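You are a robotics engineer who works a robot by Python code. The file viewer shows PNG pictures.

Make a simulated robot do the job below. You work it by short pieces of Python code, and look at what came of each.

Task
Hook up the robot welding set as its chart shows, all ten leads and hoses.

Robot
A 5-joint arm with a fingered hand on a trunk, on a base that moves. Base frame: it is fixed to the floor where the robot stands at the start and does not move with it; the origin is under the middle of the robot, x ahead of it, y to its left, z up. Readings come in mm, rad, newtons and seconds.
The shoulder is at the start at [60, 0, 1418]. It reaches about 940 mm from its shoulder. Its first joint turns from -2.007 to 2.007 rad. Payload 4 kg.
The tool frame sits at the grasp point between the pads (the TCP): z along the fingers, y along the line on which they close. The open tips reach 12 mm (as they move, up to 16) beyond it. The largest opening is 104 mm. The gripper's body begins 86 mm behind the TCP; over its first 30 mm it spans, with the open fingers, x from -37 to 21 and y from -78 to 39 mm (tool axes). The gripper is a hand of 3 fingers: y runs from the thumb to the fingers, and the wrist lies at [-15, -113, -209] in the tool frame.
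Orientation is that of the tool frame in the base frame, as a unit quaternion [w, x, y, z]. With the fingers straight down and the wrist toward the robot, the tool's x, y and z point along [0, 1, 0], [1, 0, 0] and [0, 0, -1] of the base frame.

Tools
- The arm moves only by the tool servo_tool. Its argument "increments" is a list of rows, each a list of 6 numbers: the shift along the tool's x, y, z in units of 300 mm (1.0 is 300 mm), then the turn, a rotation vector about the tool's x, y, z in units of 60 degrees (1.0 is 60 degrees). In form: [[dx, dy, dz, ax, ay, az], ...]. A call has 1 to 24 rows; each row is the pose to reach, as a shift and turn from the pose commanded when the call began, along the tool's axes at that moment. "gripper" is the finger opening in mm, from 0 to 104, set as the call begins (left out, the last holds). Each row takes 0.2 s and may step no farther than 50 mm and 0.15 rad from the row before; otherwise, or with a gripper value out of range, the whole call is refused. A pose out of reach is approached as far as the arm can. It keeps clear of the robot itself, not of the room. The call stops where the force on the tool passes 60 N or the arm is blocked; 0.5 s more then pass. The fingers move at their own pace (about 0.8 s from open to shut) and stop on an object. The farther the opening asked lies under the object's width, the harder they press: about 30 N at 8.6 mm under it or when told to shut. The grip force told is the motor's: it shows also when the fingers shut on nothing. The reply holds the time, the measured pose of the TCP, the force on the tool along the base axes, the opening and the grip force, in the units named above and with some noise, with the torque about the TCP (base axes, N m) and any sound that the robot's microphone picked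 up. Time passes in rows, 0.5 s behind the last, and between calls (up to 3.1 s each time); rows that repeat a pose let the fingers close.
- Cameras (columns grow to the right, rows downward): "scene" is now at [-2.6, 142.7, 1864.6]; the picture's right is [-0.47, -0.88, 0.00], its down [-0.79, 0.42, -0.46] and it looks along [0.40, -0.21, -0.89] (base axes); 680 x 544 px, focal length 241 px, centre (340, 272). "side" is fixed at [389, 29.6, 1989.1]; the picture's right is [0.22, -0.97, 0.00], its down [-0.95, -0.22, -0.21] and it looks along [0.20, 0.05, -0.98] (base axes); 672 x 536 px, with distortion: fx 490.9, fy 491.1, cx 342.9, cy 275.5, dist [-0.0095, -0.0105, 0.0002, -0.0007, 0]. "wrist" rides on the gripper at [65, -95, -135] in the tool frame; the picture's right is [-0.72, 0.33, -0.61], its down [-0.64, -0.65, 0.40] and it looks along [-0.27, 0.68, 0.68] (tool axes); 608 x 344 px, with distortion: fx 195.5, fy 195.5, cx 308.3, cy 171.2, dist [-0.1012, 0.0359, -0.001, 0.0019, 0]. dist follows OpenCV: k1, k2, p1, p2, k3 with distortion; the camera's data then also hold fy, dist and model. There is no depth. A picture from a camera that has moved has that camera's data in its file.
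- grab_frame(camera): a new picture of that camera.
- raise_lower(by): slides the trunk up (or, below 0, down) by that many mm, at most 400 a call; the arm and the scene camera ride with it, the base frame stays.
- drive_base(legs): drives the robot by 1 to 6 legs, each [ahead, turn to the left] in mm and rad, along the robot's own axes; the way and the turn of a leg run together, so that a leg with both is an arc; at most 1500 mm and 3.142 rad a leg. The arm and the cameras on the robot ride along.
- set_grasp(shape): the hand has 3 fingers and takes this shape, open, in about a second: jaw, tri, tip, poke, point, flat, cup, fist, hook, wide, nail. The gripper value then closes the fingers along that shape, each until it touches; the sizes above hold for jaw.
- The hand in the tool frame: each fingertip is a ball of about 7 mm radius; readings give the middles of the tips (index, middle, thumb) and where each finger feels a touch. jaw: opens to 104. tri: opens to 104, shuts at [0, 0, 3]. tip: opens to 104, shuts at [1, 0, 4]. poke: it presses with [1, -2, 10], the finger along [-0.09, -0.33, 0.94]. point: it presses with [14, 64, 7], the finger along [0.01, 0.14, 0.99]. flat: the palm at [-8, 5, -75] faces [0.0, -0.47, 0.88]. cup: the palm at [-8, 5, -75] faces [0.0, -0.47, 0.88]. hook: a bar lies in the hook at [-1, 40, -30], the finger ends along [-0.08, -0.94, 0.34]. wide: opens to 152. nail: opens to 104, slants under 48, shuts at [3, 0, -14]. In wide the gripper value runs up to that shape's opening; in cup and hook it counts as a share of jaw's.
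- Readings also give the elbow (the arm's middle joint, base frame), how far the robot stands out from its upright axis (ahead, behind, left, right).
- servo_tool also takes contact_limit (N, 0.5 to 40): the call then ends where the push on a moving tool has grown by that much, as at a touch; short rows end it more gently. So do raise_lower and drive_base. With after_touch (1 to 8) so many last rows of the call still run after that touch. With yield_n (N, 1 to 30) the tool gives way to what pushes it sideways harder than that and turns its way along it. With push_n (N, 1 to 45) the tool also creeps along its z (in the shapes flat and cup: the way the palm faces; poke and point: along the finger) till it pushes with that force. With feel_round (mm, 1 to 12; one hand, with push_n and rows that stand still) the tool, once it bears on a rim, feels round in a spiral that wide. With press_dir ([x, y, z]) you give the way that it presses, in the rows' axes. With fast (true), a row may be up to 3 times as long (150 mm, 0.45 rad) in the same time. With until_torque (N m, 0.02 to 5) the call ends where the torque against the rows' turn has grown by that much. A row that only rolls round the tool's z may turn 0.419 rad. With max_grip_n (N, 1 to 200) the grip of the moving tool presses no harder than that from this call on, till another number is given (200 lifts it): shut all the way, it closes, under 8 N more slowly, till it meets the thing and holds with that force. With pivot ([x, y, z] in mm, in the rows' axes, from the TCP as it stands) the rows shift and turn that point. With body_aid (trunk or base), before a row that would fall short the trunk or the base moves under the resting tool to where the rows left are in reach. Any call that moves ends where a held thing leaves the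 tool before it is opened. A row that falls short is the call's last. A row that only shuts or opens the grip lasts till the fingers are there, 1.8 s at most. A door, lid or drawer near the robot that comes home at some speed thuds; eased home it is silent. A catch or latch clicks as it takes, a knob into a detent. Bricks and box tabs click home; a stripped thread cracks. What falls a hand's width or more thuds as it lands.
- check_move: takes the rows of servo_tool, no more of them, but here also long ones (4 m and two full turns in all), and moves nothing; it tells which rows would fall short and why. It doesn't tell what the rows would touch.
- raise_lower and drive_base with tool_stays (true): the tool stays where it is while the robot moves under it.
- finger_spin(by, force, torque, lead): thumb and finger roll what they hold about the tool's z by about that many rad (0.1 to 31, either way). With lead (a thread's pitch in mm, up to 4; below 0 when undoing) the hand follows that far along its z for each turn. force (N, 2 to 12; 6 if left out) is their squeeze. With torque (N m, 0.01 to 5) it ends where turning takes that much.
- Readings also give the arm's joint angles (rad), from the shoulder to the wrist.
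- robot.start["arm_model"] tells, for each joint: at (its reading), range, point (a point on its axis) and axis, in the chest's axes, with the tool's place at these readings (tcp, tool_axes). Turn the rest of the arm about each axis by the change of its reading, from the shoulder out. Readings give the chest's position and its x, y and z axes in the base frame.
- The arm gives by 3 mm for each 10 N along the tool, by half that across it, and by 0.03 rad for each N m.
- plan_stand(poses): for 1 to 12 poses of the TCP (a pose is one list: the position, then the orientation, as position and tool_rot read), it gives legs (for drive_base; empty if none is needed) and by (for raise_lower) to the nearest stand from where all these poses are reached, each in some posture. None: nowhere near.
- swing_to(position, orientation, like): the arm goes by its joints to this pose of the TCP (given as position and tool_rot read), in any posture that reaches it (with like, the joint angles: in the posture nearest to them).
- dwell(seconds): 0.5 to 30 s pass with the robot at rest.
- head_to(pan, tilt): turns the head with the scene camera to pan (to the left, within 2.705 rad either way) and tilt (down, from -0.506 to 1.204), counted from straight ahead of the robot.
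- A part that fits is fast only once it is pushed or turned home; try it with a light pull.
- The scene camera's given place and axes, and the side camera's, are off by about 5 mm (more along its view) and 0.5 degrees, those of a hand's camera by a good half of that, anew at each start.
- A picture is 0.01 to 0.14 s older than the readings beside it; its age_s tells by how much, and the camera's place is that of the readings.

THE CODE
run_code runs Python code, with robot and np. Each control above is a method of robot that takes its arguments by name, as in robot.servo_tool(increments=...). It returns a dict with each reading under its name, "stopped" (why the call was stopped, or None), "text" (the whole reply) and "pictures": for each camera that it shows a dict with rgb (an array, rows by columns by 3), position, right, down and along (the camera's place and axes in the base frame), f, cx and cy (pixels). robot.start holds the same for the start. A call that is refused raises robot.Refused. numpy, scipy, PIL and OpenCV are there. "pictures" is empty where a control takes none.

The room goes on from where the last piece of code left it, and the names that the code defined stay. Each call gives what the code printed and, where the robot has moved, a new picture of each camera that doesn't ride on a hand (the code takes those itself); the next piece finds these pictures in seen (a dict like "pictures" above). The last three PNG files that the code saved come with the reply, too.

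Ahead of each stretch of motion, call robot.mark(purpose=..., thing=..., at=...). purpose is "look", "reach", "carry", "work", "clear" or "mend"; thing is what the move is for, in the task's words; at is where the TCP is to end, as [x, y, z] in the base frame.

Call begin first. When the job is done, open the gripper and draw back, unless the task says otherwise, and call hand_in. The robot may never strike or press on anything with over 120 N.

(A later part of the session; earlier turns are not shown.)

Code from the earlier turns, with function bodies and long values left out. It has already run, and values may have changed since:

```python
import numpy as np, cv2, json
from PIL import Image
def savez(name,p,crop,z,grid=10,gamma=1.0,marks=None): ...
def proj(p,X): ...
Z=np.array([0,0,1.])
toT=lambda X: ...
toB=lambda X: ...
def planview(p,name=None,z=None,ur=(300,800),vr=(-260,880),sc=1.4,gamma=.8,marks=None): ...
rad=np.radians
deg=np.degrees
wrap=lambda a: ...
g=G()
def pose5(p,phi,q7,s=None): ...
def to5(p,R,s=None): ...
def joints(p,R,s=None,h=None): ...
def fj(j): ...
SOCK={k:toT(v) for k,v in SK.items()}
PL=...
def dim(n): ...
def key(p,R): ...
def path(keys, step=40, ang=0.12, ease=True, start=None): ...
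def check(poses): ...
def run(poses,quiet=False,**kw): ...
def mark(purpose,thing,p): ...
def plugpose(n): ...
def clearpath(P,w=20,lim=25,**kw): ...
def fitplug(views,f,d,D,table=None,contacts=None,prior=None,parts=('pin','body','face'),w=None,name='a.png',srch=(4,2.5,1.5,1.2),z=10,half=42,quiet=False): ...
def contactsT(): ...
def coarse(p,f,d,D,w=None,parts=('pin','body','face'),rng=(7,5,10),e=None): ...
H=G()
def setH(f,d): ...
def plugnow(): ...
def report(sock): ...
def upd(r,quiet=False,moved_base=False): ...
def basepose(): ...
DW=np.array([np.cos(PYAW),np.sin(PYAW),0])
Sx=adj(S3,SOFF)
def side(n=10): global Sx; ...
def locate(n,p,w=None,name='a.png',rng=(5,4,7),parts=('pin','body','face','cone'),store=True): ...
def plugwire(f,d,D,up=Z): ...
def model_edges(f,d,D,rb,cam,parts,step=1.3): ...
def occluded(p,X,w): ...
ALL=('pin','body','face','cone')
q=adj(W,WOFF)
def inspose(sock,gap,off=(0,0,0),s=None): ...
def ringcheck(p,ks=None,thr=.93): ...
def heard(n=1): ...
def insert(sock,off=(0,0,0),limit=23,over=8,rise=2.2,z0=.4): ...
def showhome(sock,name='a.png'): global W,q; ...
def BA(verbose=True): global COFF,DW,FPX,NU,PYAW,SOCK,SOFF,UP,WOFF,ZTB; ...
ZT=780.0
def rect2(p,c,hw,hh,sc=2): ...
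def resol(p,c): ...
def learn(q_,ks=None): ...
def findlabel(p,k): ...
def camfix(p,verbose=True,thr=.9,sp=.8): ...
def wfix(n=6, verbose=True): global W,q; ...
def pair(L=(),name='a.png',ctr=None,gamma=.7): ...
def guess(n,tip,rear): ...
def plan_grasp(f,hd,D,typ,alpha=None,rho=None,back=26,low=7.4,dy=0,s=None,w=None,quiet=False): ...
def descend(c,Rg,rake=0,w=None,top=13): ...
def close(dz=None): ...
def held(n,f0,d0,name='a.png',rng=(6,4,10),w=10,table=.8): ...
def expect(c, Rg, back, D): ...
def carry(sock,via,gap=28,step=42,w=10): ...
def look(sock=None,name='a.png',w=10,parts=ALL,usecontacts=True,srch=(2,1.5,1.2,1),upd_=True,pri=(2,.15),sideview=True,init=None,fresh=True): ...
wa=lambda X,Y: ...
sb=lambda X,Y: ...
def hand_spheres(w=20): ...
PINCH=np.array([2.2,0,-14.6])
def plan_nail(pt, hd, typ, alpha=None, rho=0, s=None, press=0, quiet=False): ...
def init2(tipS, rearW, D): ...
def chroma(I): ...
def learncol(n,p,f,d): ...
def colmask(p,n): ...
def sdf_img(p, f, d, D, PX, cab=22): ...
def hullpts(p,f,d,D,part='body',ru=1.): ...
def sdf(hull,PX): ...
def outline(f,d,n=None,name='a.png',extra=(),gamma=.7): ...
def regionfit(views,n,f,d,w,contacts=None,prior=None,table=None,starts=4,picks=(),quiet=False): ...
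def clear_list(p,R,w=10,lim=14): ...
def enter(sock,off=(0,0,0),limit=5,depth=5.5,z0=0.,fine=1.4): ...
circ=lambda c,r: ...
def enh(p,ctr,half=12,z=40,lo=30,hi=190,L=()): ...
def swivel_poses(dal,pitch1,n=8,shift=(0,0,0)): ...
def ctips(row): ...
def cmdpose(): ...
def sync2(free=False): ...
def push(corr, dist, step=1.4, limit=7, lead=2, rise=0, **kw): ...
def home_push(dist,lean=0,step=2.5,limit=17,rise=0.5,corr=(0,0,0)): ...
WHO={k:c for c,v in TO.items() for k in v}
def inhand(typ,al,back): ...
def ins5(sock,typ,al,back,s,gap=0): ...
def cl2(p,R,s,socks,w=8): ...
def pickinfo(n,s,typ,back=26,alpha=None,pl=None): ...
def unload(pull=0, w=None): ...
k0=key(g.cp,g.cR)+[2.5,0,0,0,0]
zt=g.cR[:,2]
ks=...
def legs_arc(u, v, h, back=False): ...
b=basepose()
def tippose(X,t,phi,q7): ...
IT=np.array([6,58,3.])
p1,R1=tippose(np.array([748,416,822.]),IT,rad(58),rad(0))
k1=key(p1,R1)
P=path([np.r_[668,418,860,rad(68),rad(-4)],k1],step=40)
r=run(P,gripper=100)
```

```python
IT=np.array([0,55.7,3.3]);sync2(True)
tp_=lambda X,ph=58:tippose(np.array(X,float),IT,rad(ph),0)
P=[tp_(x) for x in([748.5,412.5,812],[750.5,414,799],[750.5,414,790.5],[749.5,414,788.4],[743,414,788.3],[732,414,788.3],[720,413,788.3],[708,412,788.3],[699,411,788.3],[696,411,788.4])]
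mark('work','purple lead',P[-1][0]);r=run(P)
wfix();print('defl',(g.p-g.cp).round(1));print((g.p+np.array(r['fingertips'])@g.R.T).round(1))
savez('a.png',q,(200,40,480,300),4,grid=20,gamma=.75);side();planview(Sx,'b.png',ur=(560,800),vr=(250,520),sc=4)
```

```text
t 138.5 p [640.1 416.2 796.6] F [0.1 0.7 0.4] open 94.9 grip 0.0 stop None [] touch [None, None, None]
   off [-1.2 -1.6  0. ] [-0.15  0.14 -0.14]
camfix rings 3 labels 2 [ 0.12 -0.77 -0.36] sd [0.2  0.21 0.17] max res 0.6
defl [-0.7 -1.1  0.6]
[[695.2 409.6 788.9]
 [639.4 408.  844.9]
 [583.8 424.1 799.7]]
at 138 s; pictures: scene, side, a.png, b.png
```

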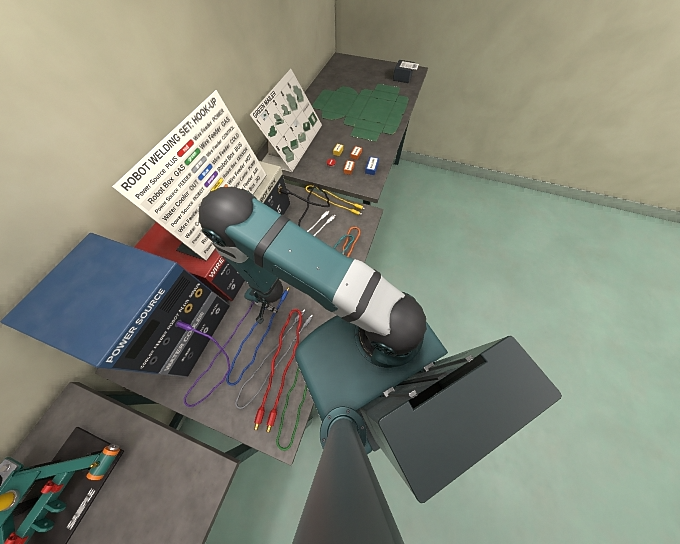

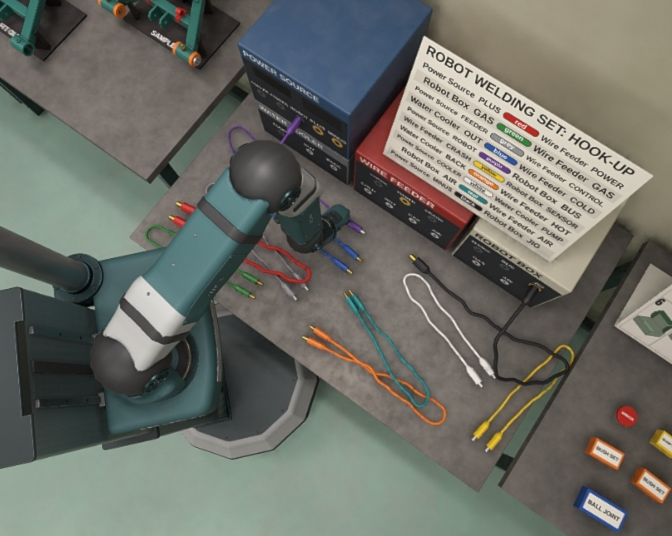

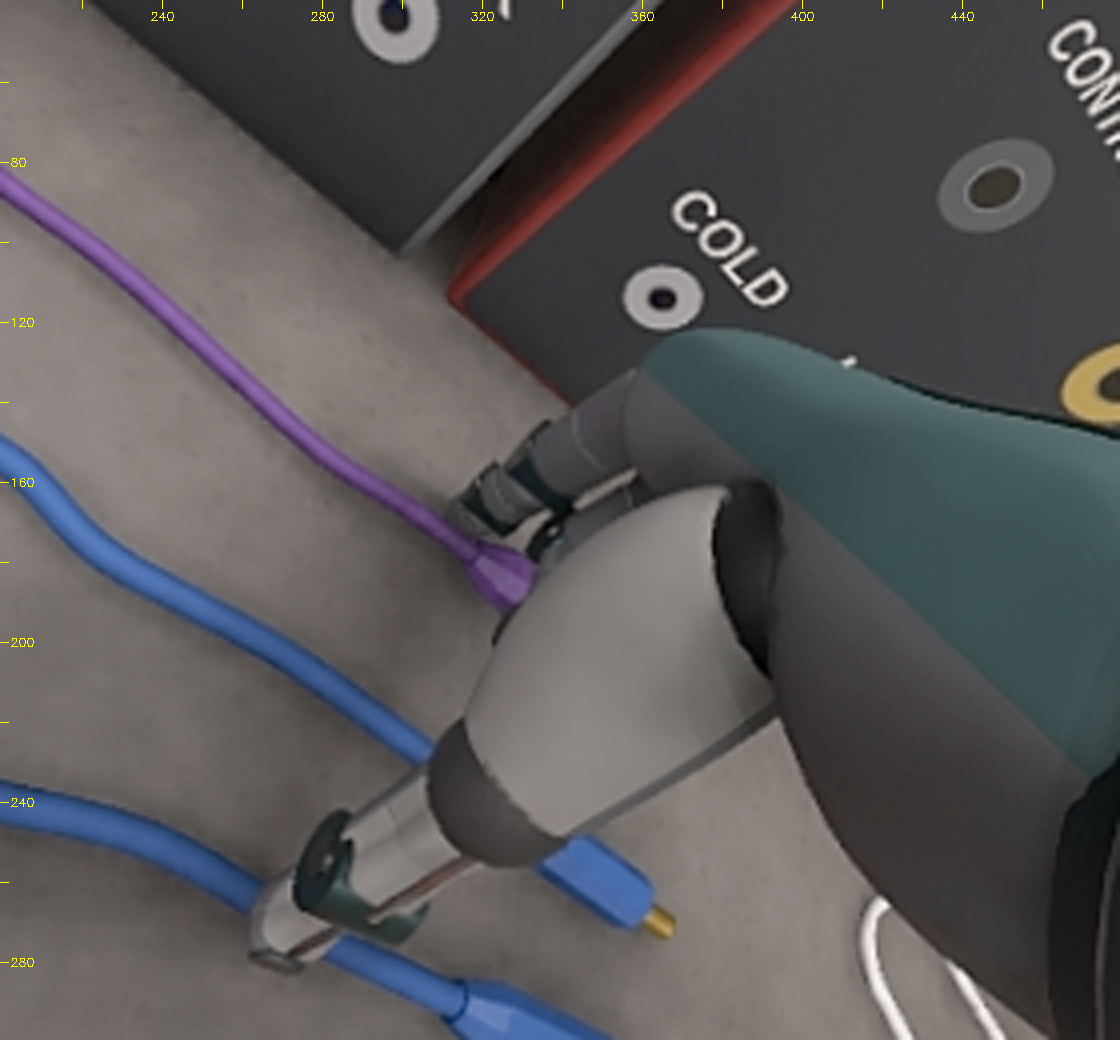

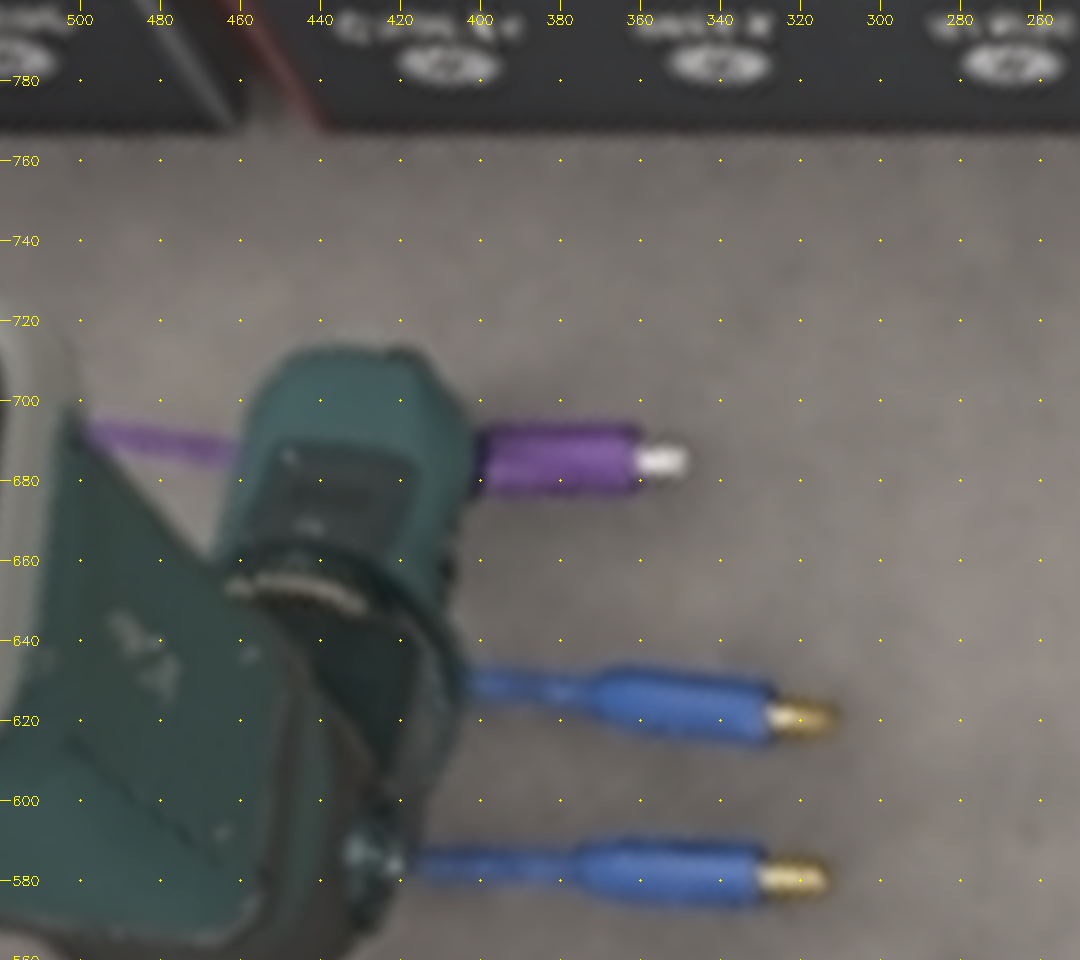

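```python
PL['purple1']=(685,361,-91);f,d=locate('purple1',Sx,name='b.png',parts=('pin','body','face'))
def nailplan(n,typ,alpha,back=27,dy=0,rho=0):
    f,d,hd=plugpose(n);c,R=plan_nail(f-back*d,hd,typ,alpha,rho);yh=R[:,1]*[1,1,0];yh/=np.linalg.norm(yh)
    return c+yh*dy,R
def lowpts(P,w):
    S_=hand_spheres(w);return [round(float((p_[2]+S_[:,:3]@R_[2]-S_[:,3]).min()-ZT)) for p_,R_ in P]
c,Rg=nailplan('purple1',-1,30,27,2);kg=key(c,Rg);k0=key(g.cp,g.cR)
P=path([k0+[4,0,14,0,0],np.r_[(k0[:2]*.3+kg[:2]*.7),812,k0[3:]*.3+kg[3:]*.7],kg+[0,0,22,0,0]],step=22,ang=.13)
P+=[(c+Z*h,Rg) for h in(13,6,2.5)]
print(len(P),clearpath(P,30,20),lowpts(P,30),check(P)[:25])
print([(p_+R_@IT).round().tolist() for p_,R_ in P[:4]])
```

```text
face [684.8 359.5 787.9] heading -90.6 pitch 0.0 rb 8.4 n [45] rms 0.68 sd [0.4 0.5 0.2 1.2 0.5 0.2]
alpha 30.0 turn 26.6 D447 r355 radial-8 j1 35 j2 1.22 j4 1.97 j6 -0.85 roll-44 pitch44 TCP [689.1 378.2 777.5]
12 {'table': (3.9, 15, 11)} [32, 37, 38, 38, 38, 37, 33, 26, 23, 14, 7, 4] every row is in reach
fin
[[698.0, 411.0, 799.0], [709.0, 410.0, 805.0], [715.0, 409.0, 807.0], [720.0, 408.0, 808.0]]
at 138 s; pictures: scene, side, b.png
```

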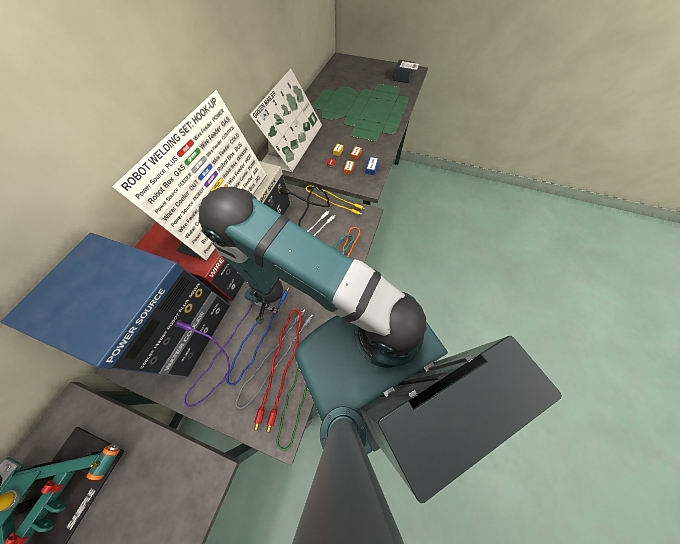

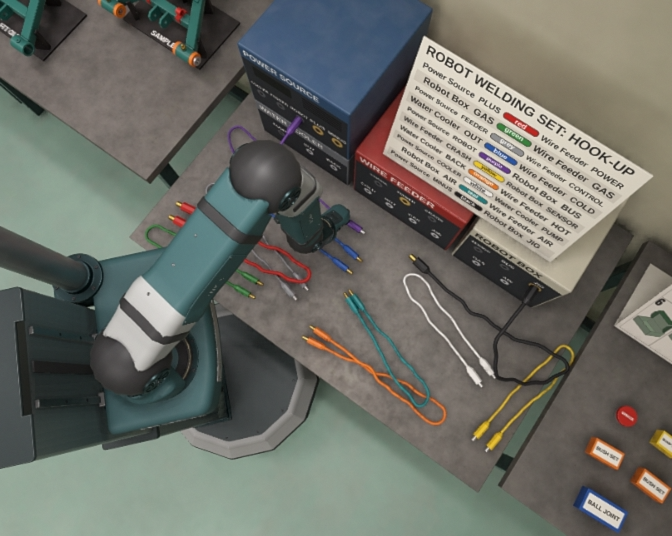

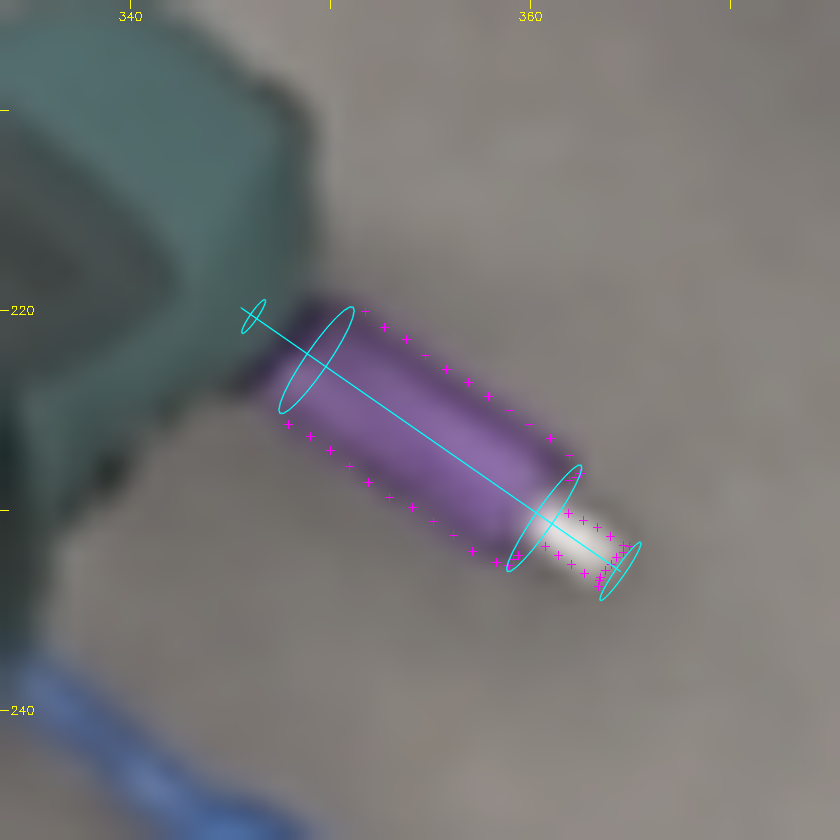

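```python
c,Rg=nailplan('purple1',-1,28,25.5,2);kg=key(c,Rg);k0=key(g.cp,g.cR)
P=path([k0+[6,0,16,0,0],np.r_[(k0[:2]*.3+kg[:2]*.7),814,k0[3:]*.3+kg[3:]*.7],kg+[0,0,22,0,0]],step=22,ang=.13)
P+=[(c+Z*h,Rg) for h in(13,6,2.5)]
mark('reach','purple lead',c)
run(P[:2],quiet=True);r=run(P[2:],gripper=30);print(r['fingertips'])
wfix();print('defl',(g.p-g.cp).round(1))
f,d,hd=plugpose('purple1');H.n='purple1';side();outline(f,d,name='a.png')
```

```text
alpha 28.0 turn 24.6 D449 r358 radial-8 j1 34 j2 1.21 j4 1.96 j6 -0.82 roll-41 pitch45 TCP [688.6 377.  777.3]
t 141.9 p [689.4 376.2 781. ] F [-0.4 -0.9  0.1] open 29.5 grip 0.1 stop None [] touch [None, None, None]
   off [-1.  -1.5  1.2] [-0.02 -0.03 -0.32]
[[1.9, 22.1, -13.8], [-9.0, -3.9, -47.3], [2.1, -22.3, -14.8]]
camfix rings 2 labels 1 [ 0.43 -1.05  0.71] sd [0.2  0.47 0.21] max res 1.0
defl [ 0.1 -0.8  1.3]
at 142 s; pictures: scene, side, a.png
```

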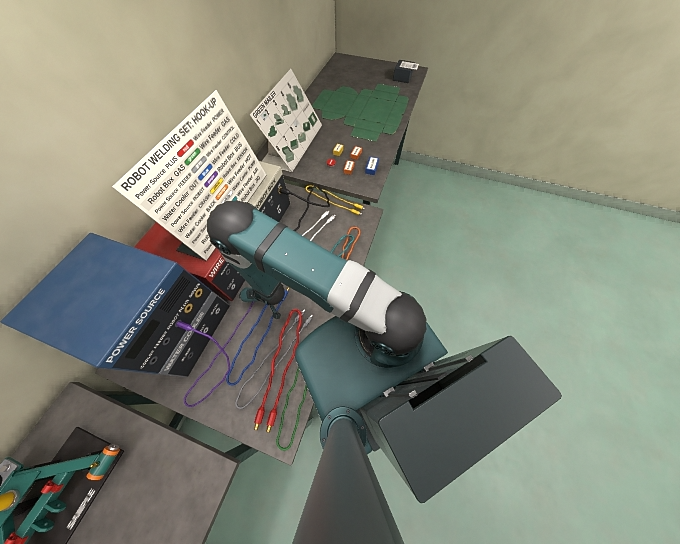

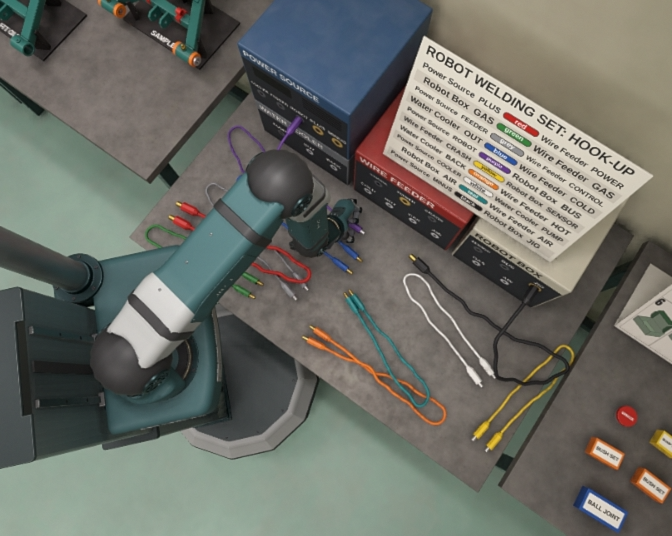

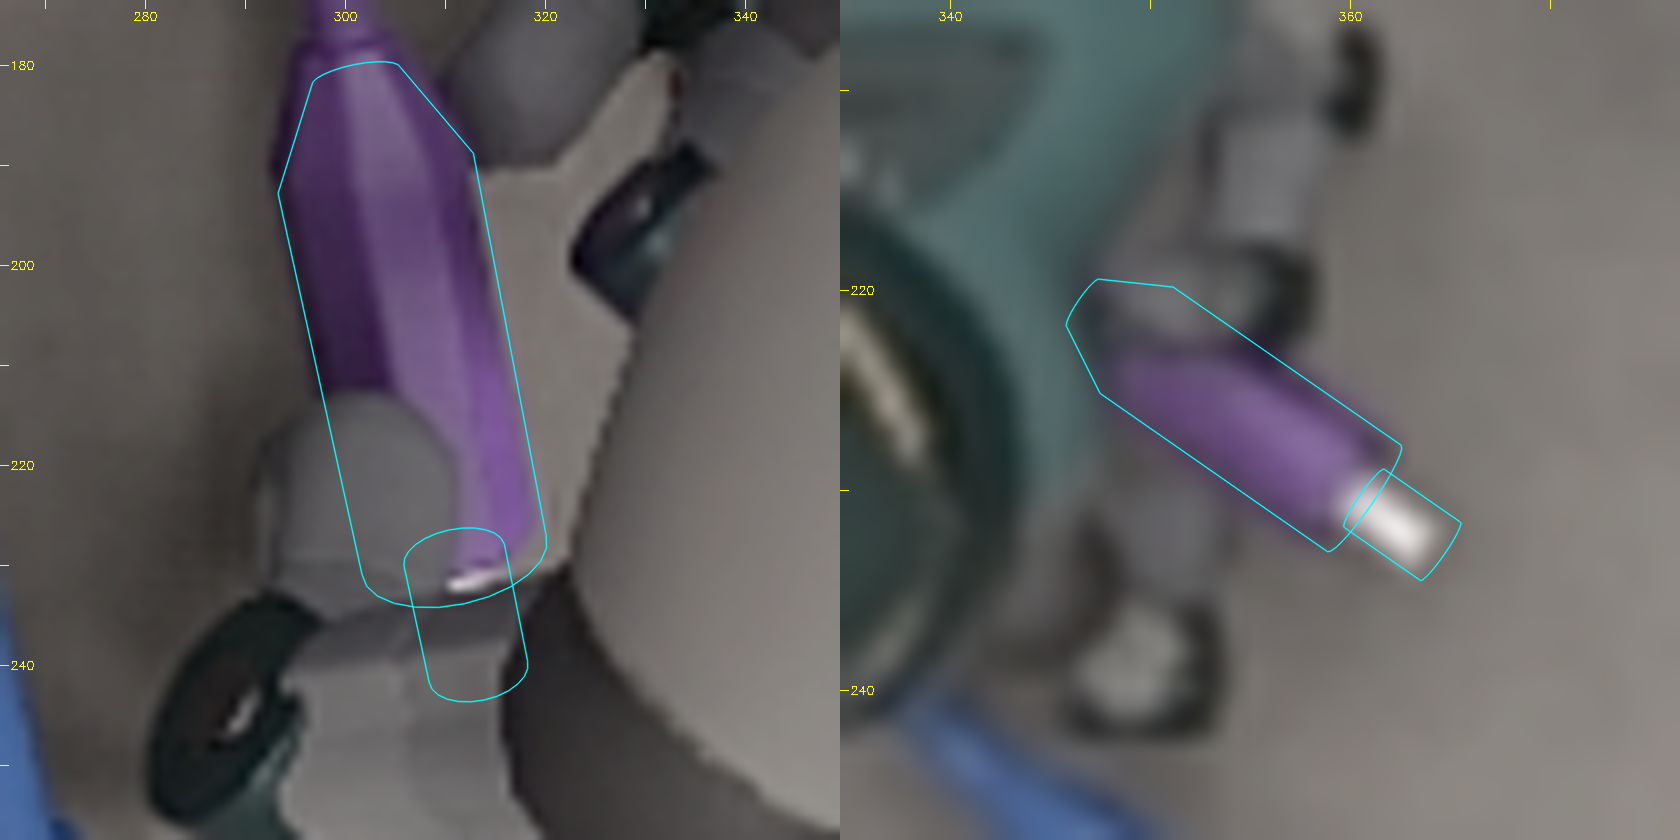

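```python
def pinch(shift=(0,0,0),grip=6,lift=(8,18,32)):
    pd=[float(x) for x in g.cR.T@-Z];p_=g.cp+shift
    r=run([(p_,g.cR)]*2,push_n=3,press_dir=pd,quiet=True);z1=g.p[2];F1=g.F[2]
    r=run([(g.cp,g.cR)]*5,gripper=0,max_grip_n=grip,push_n=3,press_dir=pd);print('  touch-down z %.1f F %.1f'%(z1,F1),r['fingertips'])
    return r
r=pinch((0,1.5,-1.5))
wfix();side();f,d,hd=plugpose('purple1')
pc=g.p+g.R@PINCH;x=-g.R[:,0]*[1,1,0];x/=np.linalg.norm(x);d=(x+d*.3);d/=np.linalg.norm(d);f=pc+25*d
f1,d1=coarse(q,f,d,dim('purple1'),10,ALL,(5,3,14))
f2,d2=fitplug([q,Sx],f1,d1,dim('purple1'),contacts=contactsT(),w=10,srch=(2,1.5,1.2,1),parts=ALL,name='b.png');setH(f2,d2);print(H.f.round(1),H.d.round(3))
```

```text
t 145.4 p [689.8 377.8 777.9] F [ 0.6 -0.3 -0.2] open 12.4 grip 3.6 stop None ['mean force: [-0.44, -0.02, 2.73]'] touch [[4.4, 6.6, -13.6], None, [1.3, -9.1, -13.4]]
  touch-down z 778.1 F -0.5 [[3.5, 11.8, -13.7], [-8.8, -2.7, -57.7], [3.3, -14.9, -14.6]]
camfix rings 2 labels 1 [-0.54 -0.8   0.03] sd [0.21 0.37 0.19] max res 0.8
face [689.9 361.5 788.4] heading -81.0 pitch 2.7 rb 8.2 n [24, 33] rms 0.85 sd [0.6 0.5 0.8 2.1 2.1 0.1]
[-19.   -6.8  -2.3] [-0.876 -0.256  0.41 ]
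at 145 s; pictures: scene, side, b.png
```

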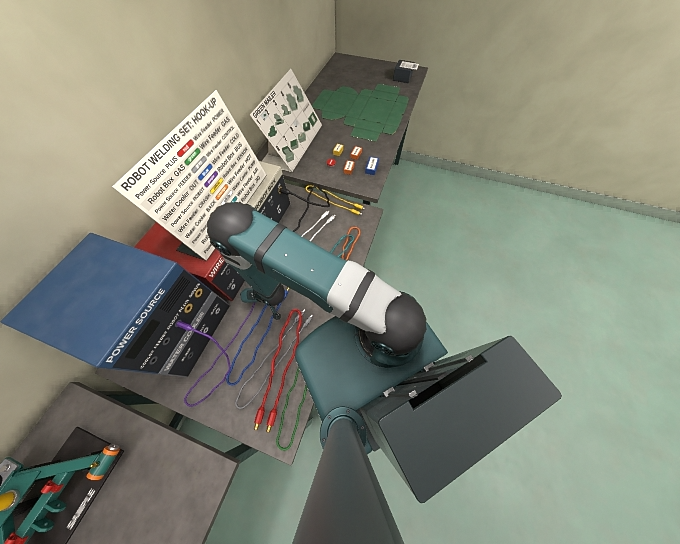

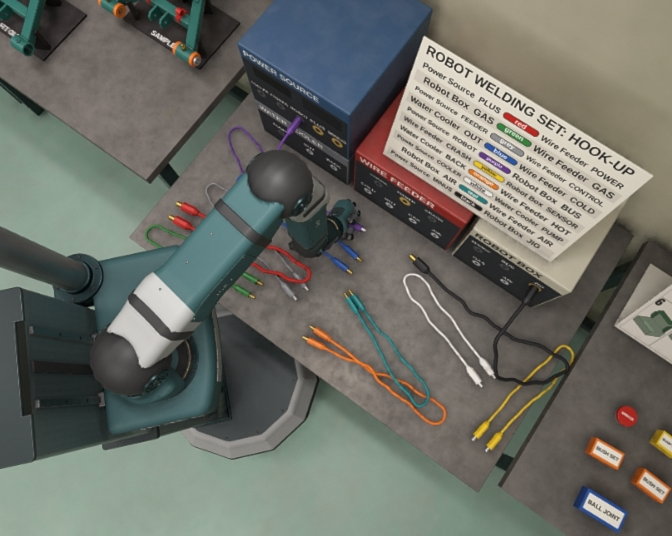

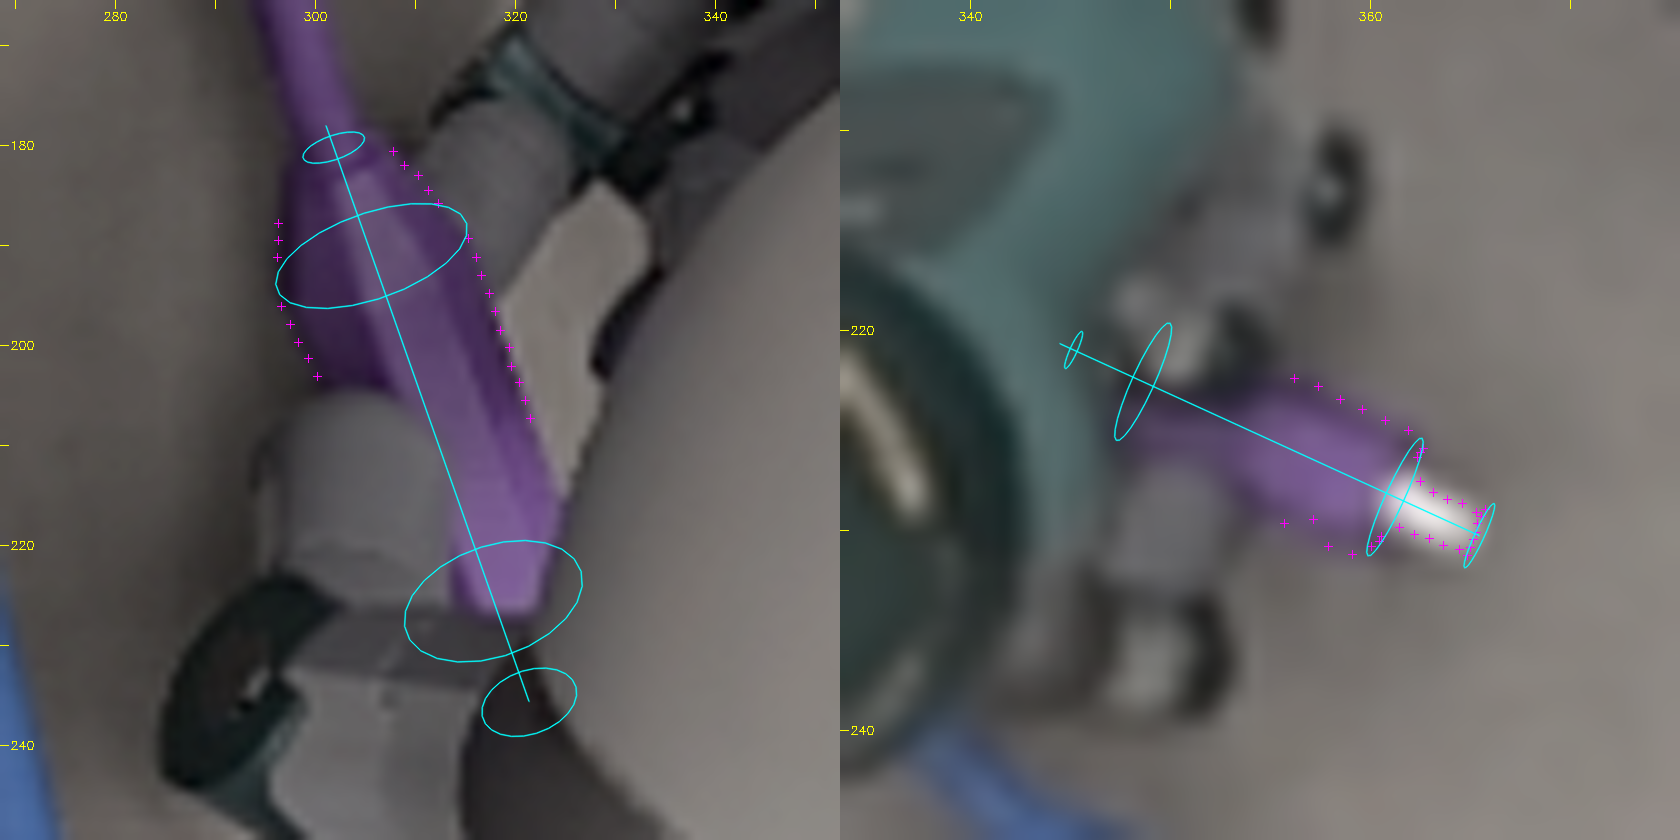

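```python
sync2();c0=g.cp.copy();R_=g.cR
P=[(c0-Z*1.2,R_),(c0-Z*1.2,R_)]+[(c0+Z*h,R_) for h in(3,11,24,42)]
mark('carry','purple lead',P[-1][0])
r=run(P,gripper=0,max_grip_n=200);print(r['fingertips'])
wfix();side();f,d=plugnow()
f1,d1=coarse(q,f,d,dim('purple1'),10,ALL,(4,3,14))
f2,d2=fitplug([q,Sx],f1,d1,dim('purple1'),contacts=contactsT(),w=10,srch=(2,1.5,1.2,1),parts=ALL,name='b.png');setH(f2,d2);print(H.f.round(1),H.d.round(3))
```

```text
t 147.1 p [689.9 377.8 816.7] F [ 0.5 -1.1 -0.3] open 10.1 grip 13.1 stop None [] touch [[3.8, 7.2, -13.6], None, [2.9, -9.5, -14.9]]
   off [-0.2 -1.2 -1. ] [ 0.05 -0.02 -0.1 ]
[[4.4, 10.5, -13.6], [-9.4, -1.8, -59.6], [3.2, -14.0, -16.4]]
camfix rings 2 labels 1 [0.16 0.06 0.28] sd [0.2  0.27 0.18] max res 0.6
face [694.2 363.5 830.3] heading -70.3 pitch 7.1 rb 8.1 n [27, 29] rms 0.80 sd [0.5 0.6 0.8 1.9 2.1 0.1]
[-18.9  -2.   -5. ] [-0.932 -0.072  0.355]
at 147 s; pictures: scene, side, b.png
```

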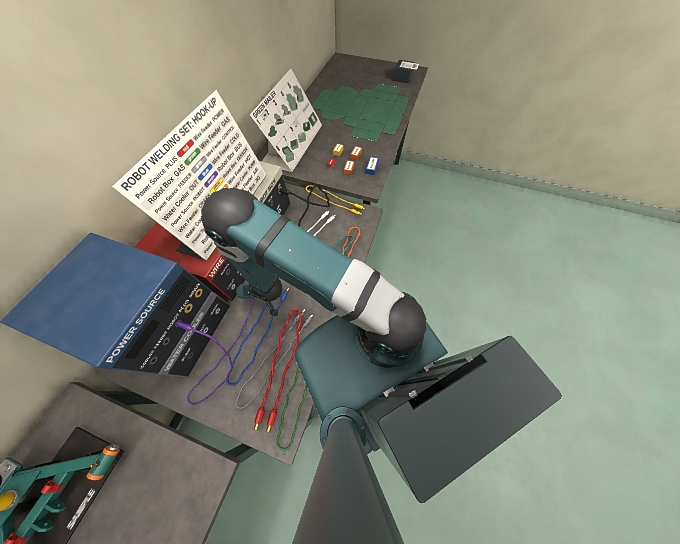

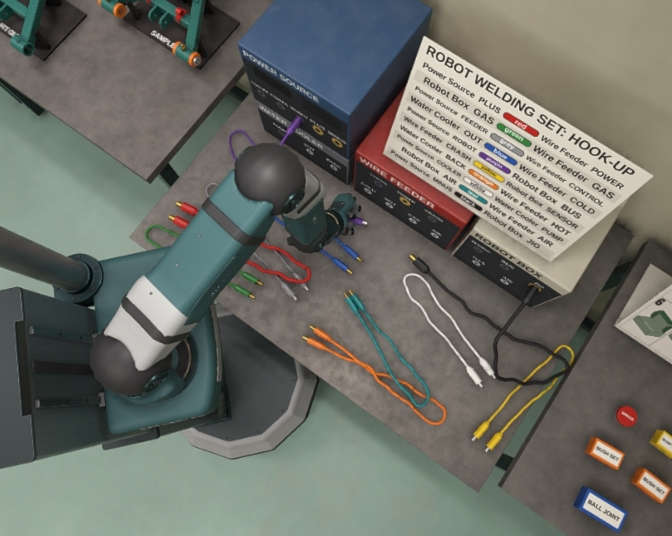

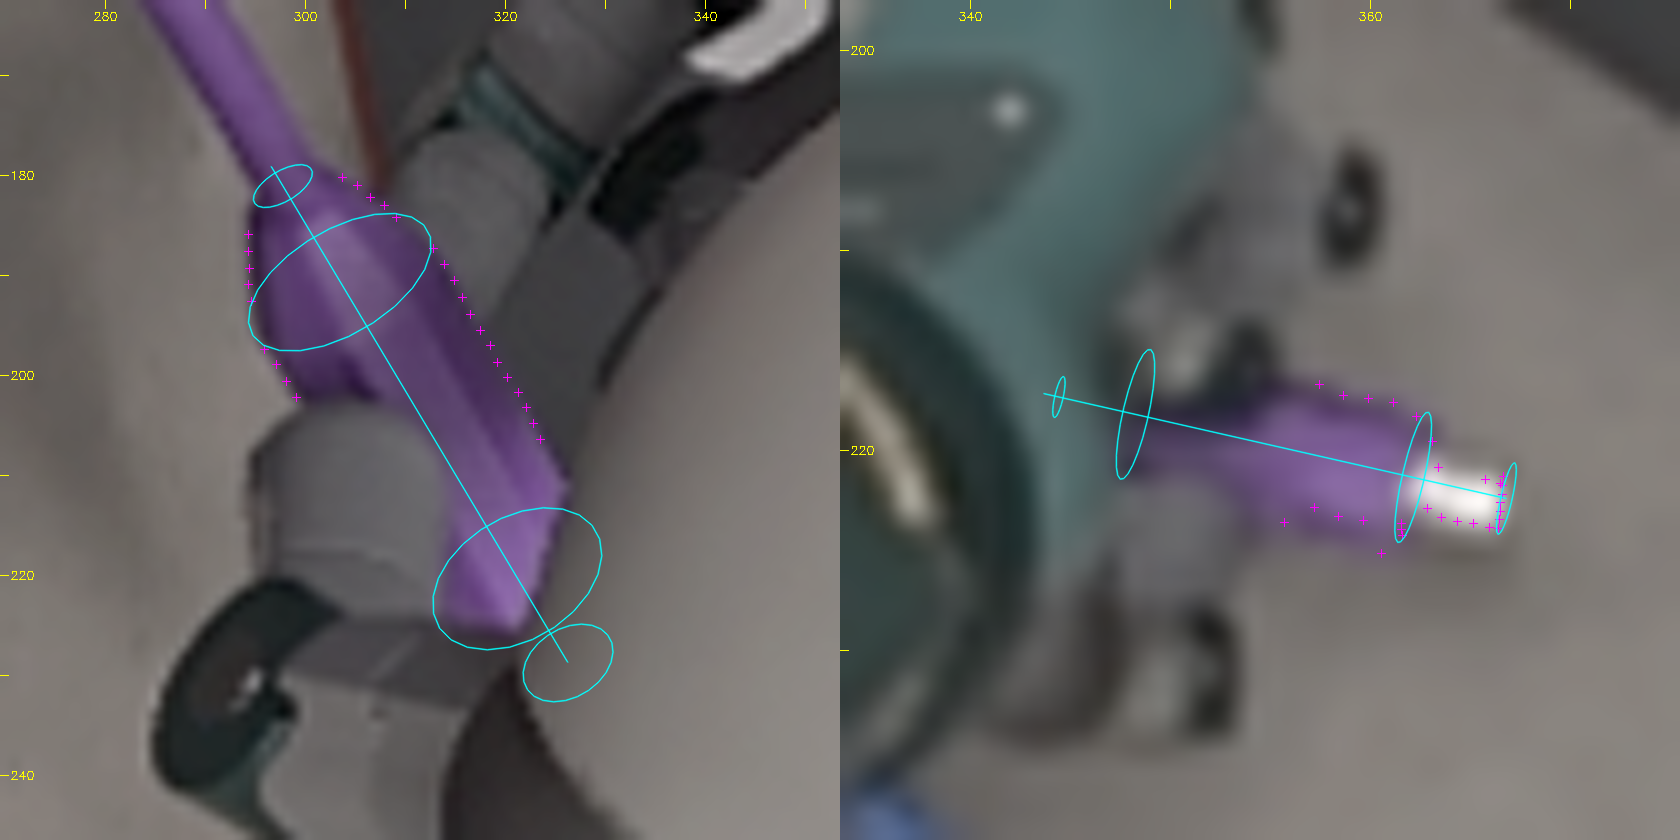

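```python
def carry2(sock,via,gap=None,step=42,w=10,go=True,thing=None):
    gap=dim(H.n)['pin']+8 if gap is None else gap
    kc=key(g.cp,g.cR);k0=key(*inspose(sock,gap));p1,R1=inspose(sock,0)
    ks=[np.r_[v[:3],kc[3:]*(1-v[3])+k0[3:]*v[3]] for v in via]+[k0+[-14,0,3,0,0],k0]
    P=path(ks,step=step);cw=clearpath(P,w,12);ck=check(P)
    print(len(P),'final',fj(joints(p1,R1)),clearpath([(p1,R1)],w,15),'way',cw,ck[:22] if ck.startswith('every') else ck)
    if go and ck.startswith('every') and all(v[0]>2 for k,v in cw.items() if k!='table'):
        mark('carry',H.n.rstrip('12')+' lead',P[-1][0]);run(P)
    else:print('NOT RUN')
    return P
def meas(sock,name='b.png',w=10,usecoarse=True,views=None,rng=(4,3,10),n=24):
    wfix();side(n);f,d=plugnow();D_=dim(H.n)
    f1,d1=coarse(q,f,d,D_,w,ALL,rng,e=np.cross(d,f-toT(q['position']))) if usecoarse else (f,d)
    f2,d2=fitplug(views or [q,Sx],f1,d1,D_,contacts=contactsT(),w=w,srch=(2,1.5,1.2,1),parts=ALL,name=name)
    print('  moved in hand',(g.R.T@(f2-f)).round(1),deg(g.R.T@(d2-d)).round(1));setH(f2,d2);print('  in hand',H.f.round(1),H.d.round(3),'defl',(g.p-g.cp).round(1));report(sock)
H.tilt=0
P=carry2('RB_BUS',[(690,340,860,.12),(688,200,900,.55)])
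meas('RB_BUS');planview(Sx,'a.png')
```

```text
15 final D630 r619 radial-36 j1 7 j2 1.18 j4 1.11 j6 0.54 roll-143 pitch73 {'RB': (7.8, 28, 0)} way {} every row is in reach

t 151.3 p [732.6  19.8 907.8] F [-0.5  0.5  0.1] open 10.0 grip 14.1 stop None [] touch [[4.1, 7.2, -14.6], None, [3.5, -8.2, -15.0]]
   off [1.1 0.4 1.4] [-0.05 -0.32 -0.18]
camfix rings 6 labels 4 [0.81 0.55 1.03] sd [0.23 0.18 0.18] max res 1.8
face [749.8  27.9 917.8] heading -2.3 pitch 4.5 rb 8.2 n [26, 14] rms 0.54 sd [0.5 0.3 1.6 0.6 3.1 0.1]
  moved in hand [-0.2 -2.3 -1.1] [ 0.1 -4.6 -1.1]
  in hand [-19.1  -4.4  -6.1] [-0.93  -0.152  0.336] defl [2.3 0.8 0.9]
tip-socket [-5.7 -0.3  4.5] face gap 17.7 yaw -2.4 pitch 4.5
at 151 s; pictures: scene, side, b.png, a.png
```

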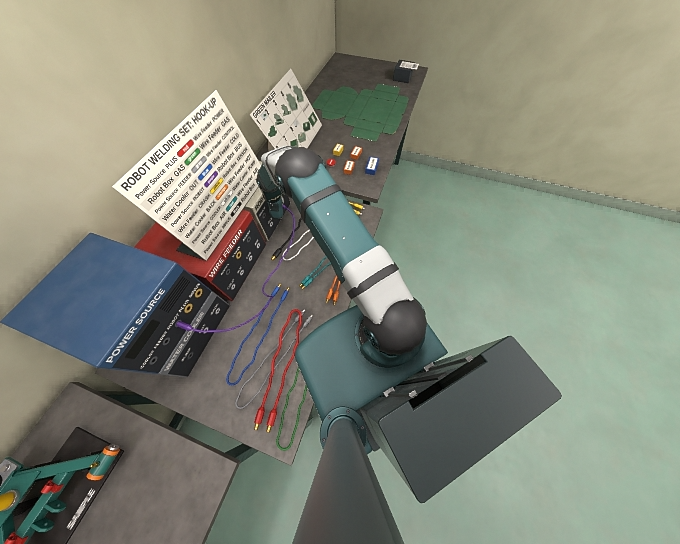

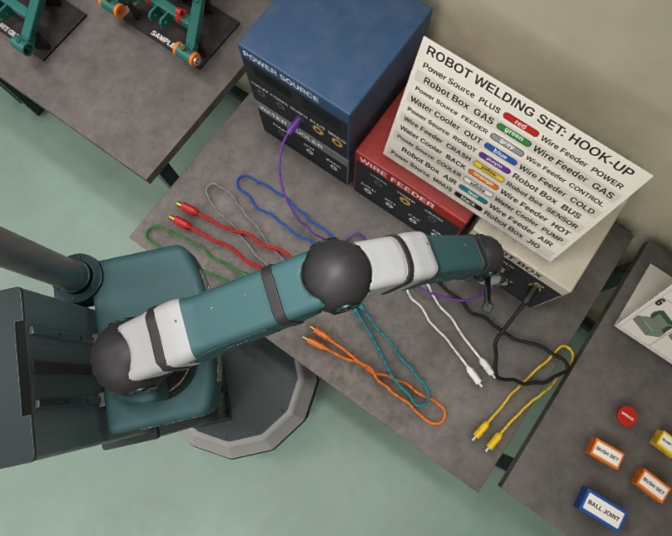

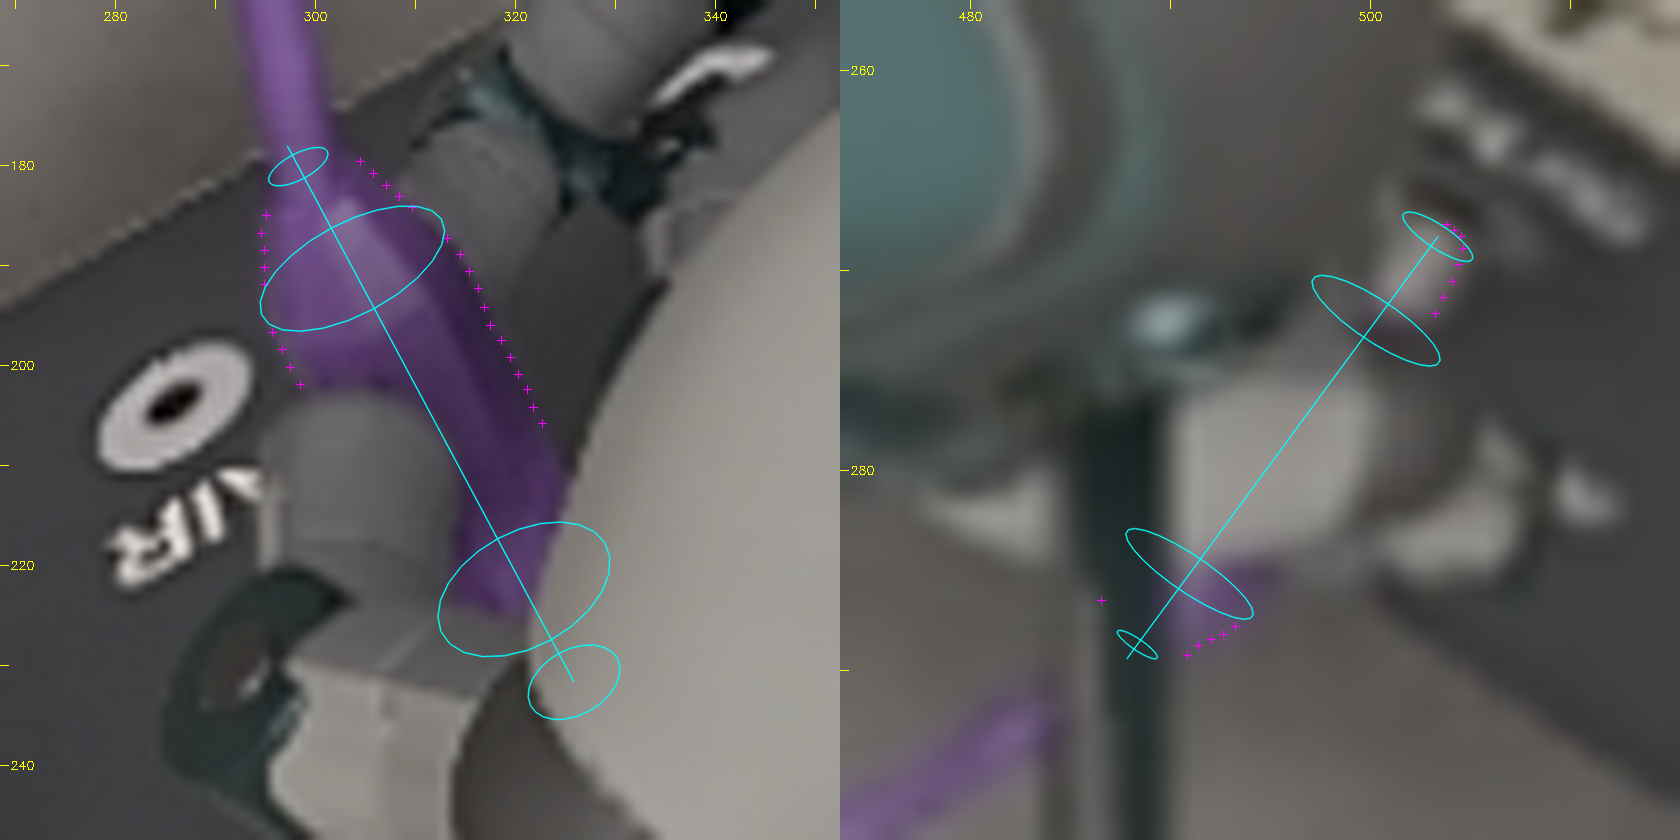

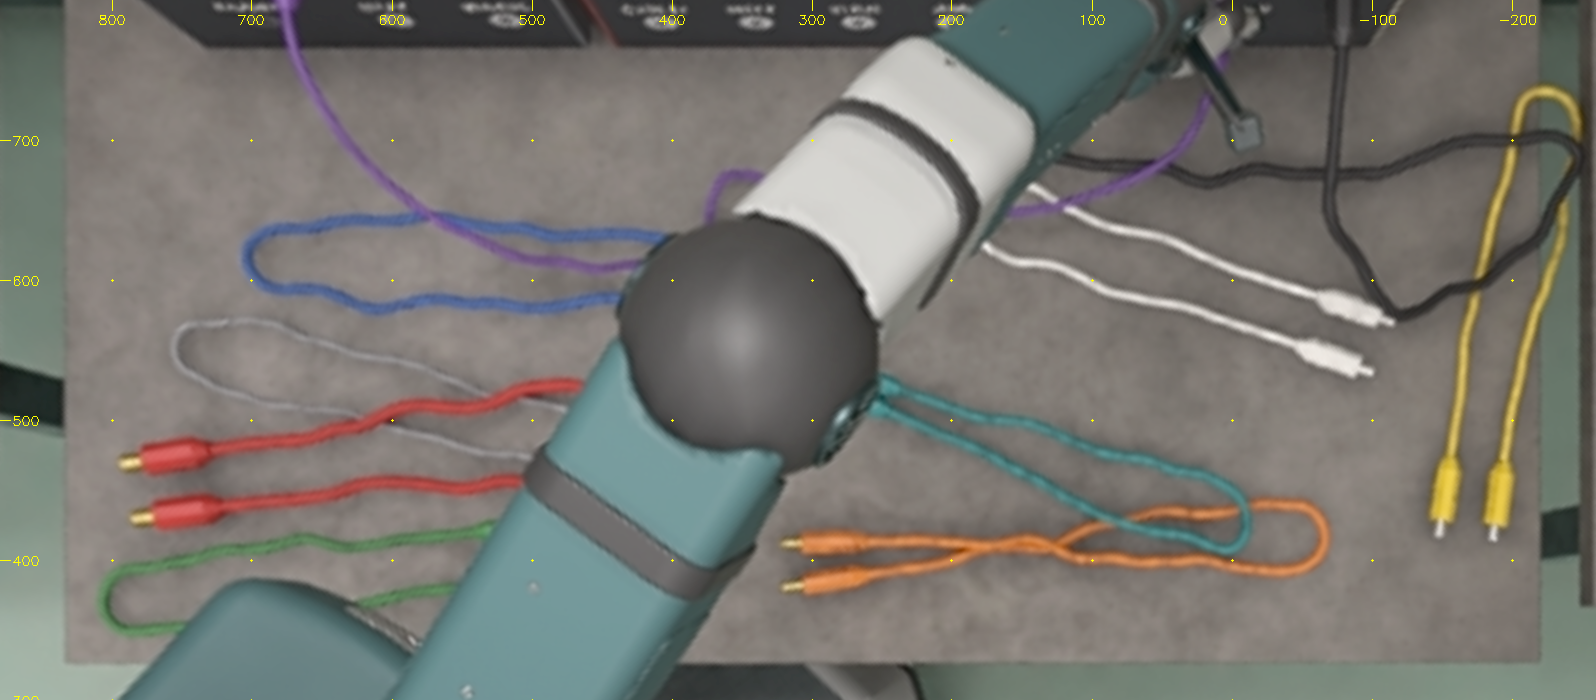

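```python
def aim(sock,gap=None,off=(0,0,0),free=True):
    gap=dim(H.n)['pin']+3 if gap is None else gap
    if free:sync2(True)
    k0=key(g.cp,g.cR);k1=key(*inspose(sock,gap,np.array(off,float)))
    n=max(2,int(np.ceil(max(np.linalg.norm(k1[:3]-k0[:3])/6,np.abs(k1[3:]-k0[3:]).max()/.05))))
    P=[(k[:3],pose5(k[:3],k[3],k[4])) for k in [k0+(k1-k0)*(1-(1-i/n)**1.5) for i in range(1,n+1)]]
    mark('carry',H.n.rstrip('12')+' lead',P[-1][0]);return run(P,quiet=True)
def sockview(sock,name='a.png',gap=15,half=10):
    S=SOCK[sock];D_=dim(WHO[sock]);c_=proj(Sx,toB(S))
    im1=enh(Sx,c_,half,int(360/half));im2=enh(Sx,c_,half,int(360/half),L=[circ(S,D_['pr']),circ(S,D_['ring']),np.array([S,S-DW*gap]),circ(S-DW*gap,D_['pr']),circ(S-DW*gap,D_['r'])])
    Image.fromarray(np.hstack([im1,im2])).save(name)
print(robot.grab_frame(camera='wrist').keys())
H.tilt=1;aim('RB_BUS');meas('RB_BUS',usecoarse=False);sockview('RB_BUS');print(g.R.round(2),(toT(q['position'])-SOCK['RB_BUS']).round())
```

```text
dict_keys(['stopped', 'text', 'taken', 'pictures'])
camfix rings 5 labels 4 [1.78 0.9  0.89] sd [0.29 0.21 0.21] max res 2.5
face [751.   27.7 911.6] heading 0.9 pitch -5.0 rb 7.9 n [28, 4] rms 0.74 sd [ 2.2  0.6  4.8  1.1 12.1  0.2]
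  moved in hand [1.2 2.  0.4] [0.8 5.3 3.5]
  in hand [-17.9  -2.4  -5.7] [-0.916 -0.058  0.396] defl [-0.2 -0.6 -0.8]
tip-socket [-4.5  0.2 -3.8] face gap 16.5 yaw 0.9 pitch -5.0
[[-0.93 -0.13  0.35]
 [-0.35  0.65 -0.67]
 [-0.14 -0.75 -0.65]] [-126.   -3.  139.]
at 152 s; pictures: scene, side, b.png, a.png
```

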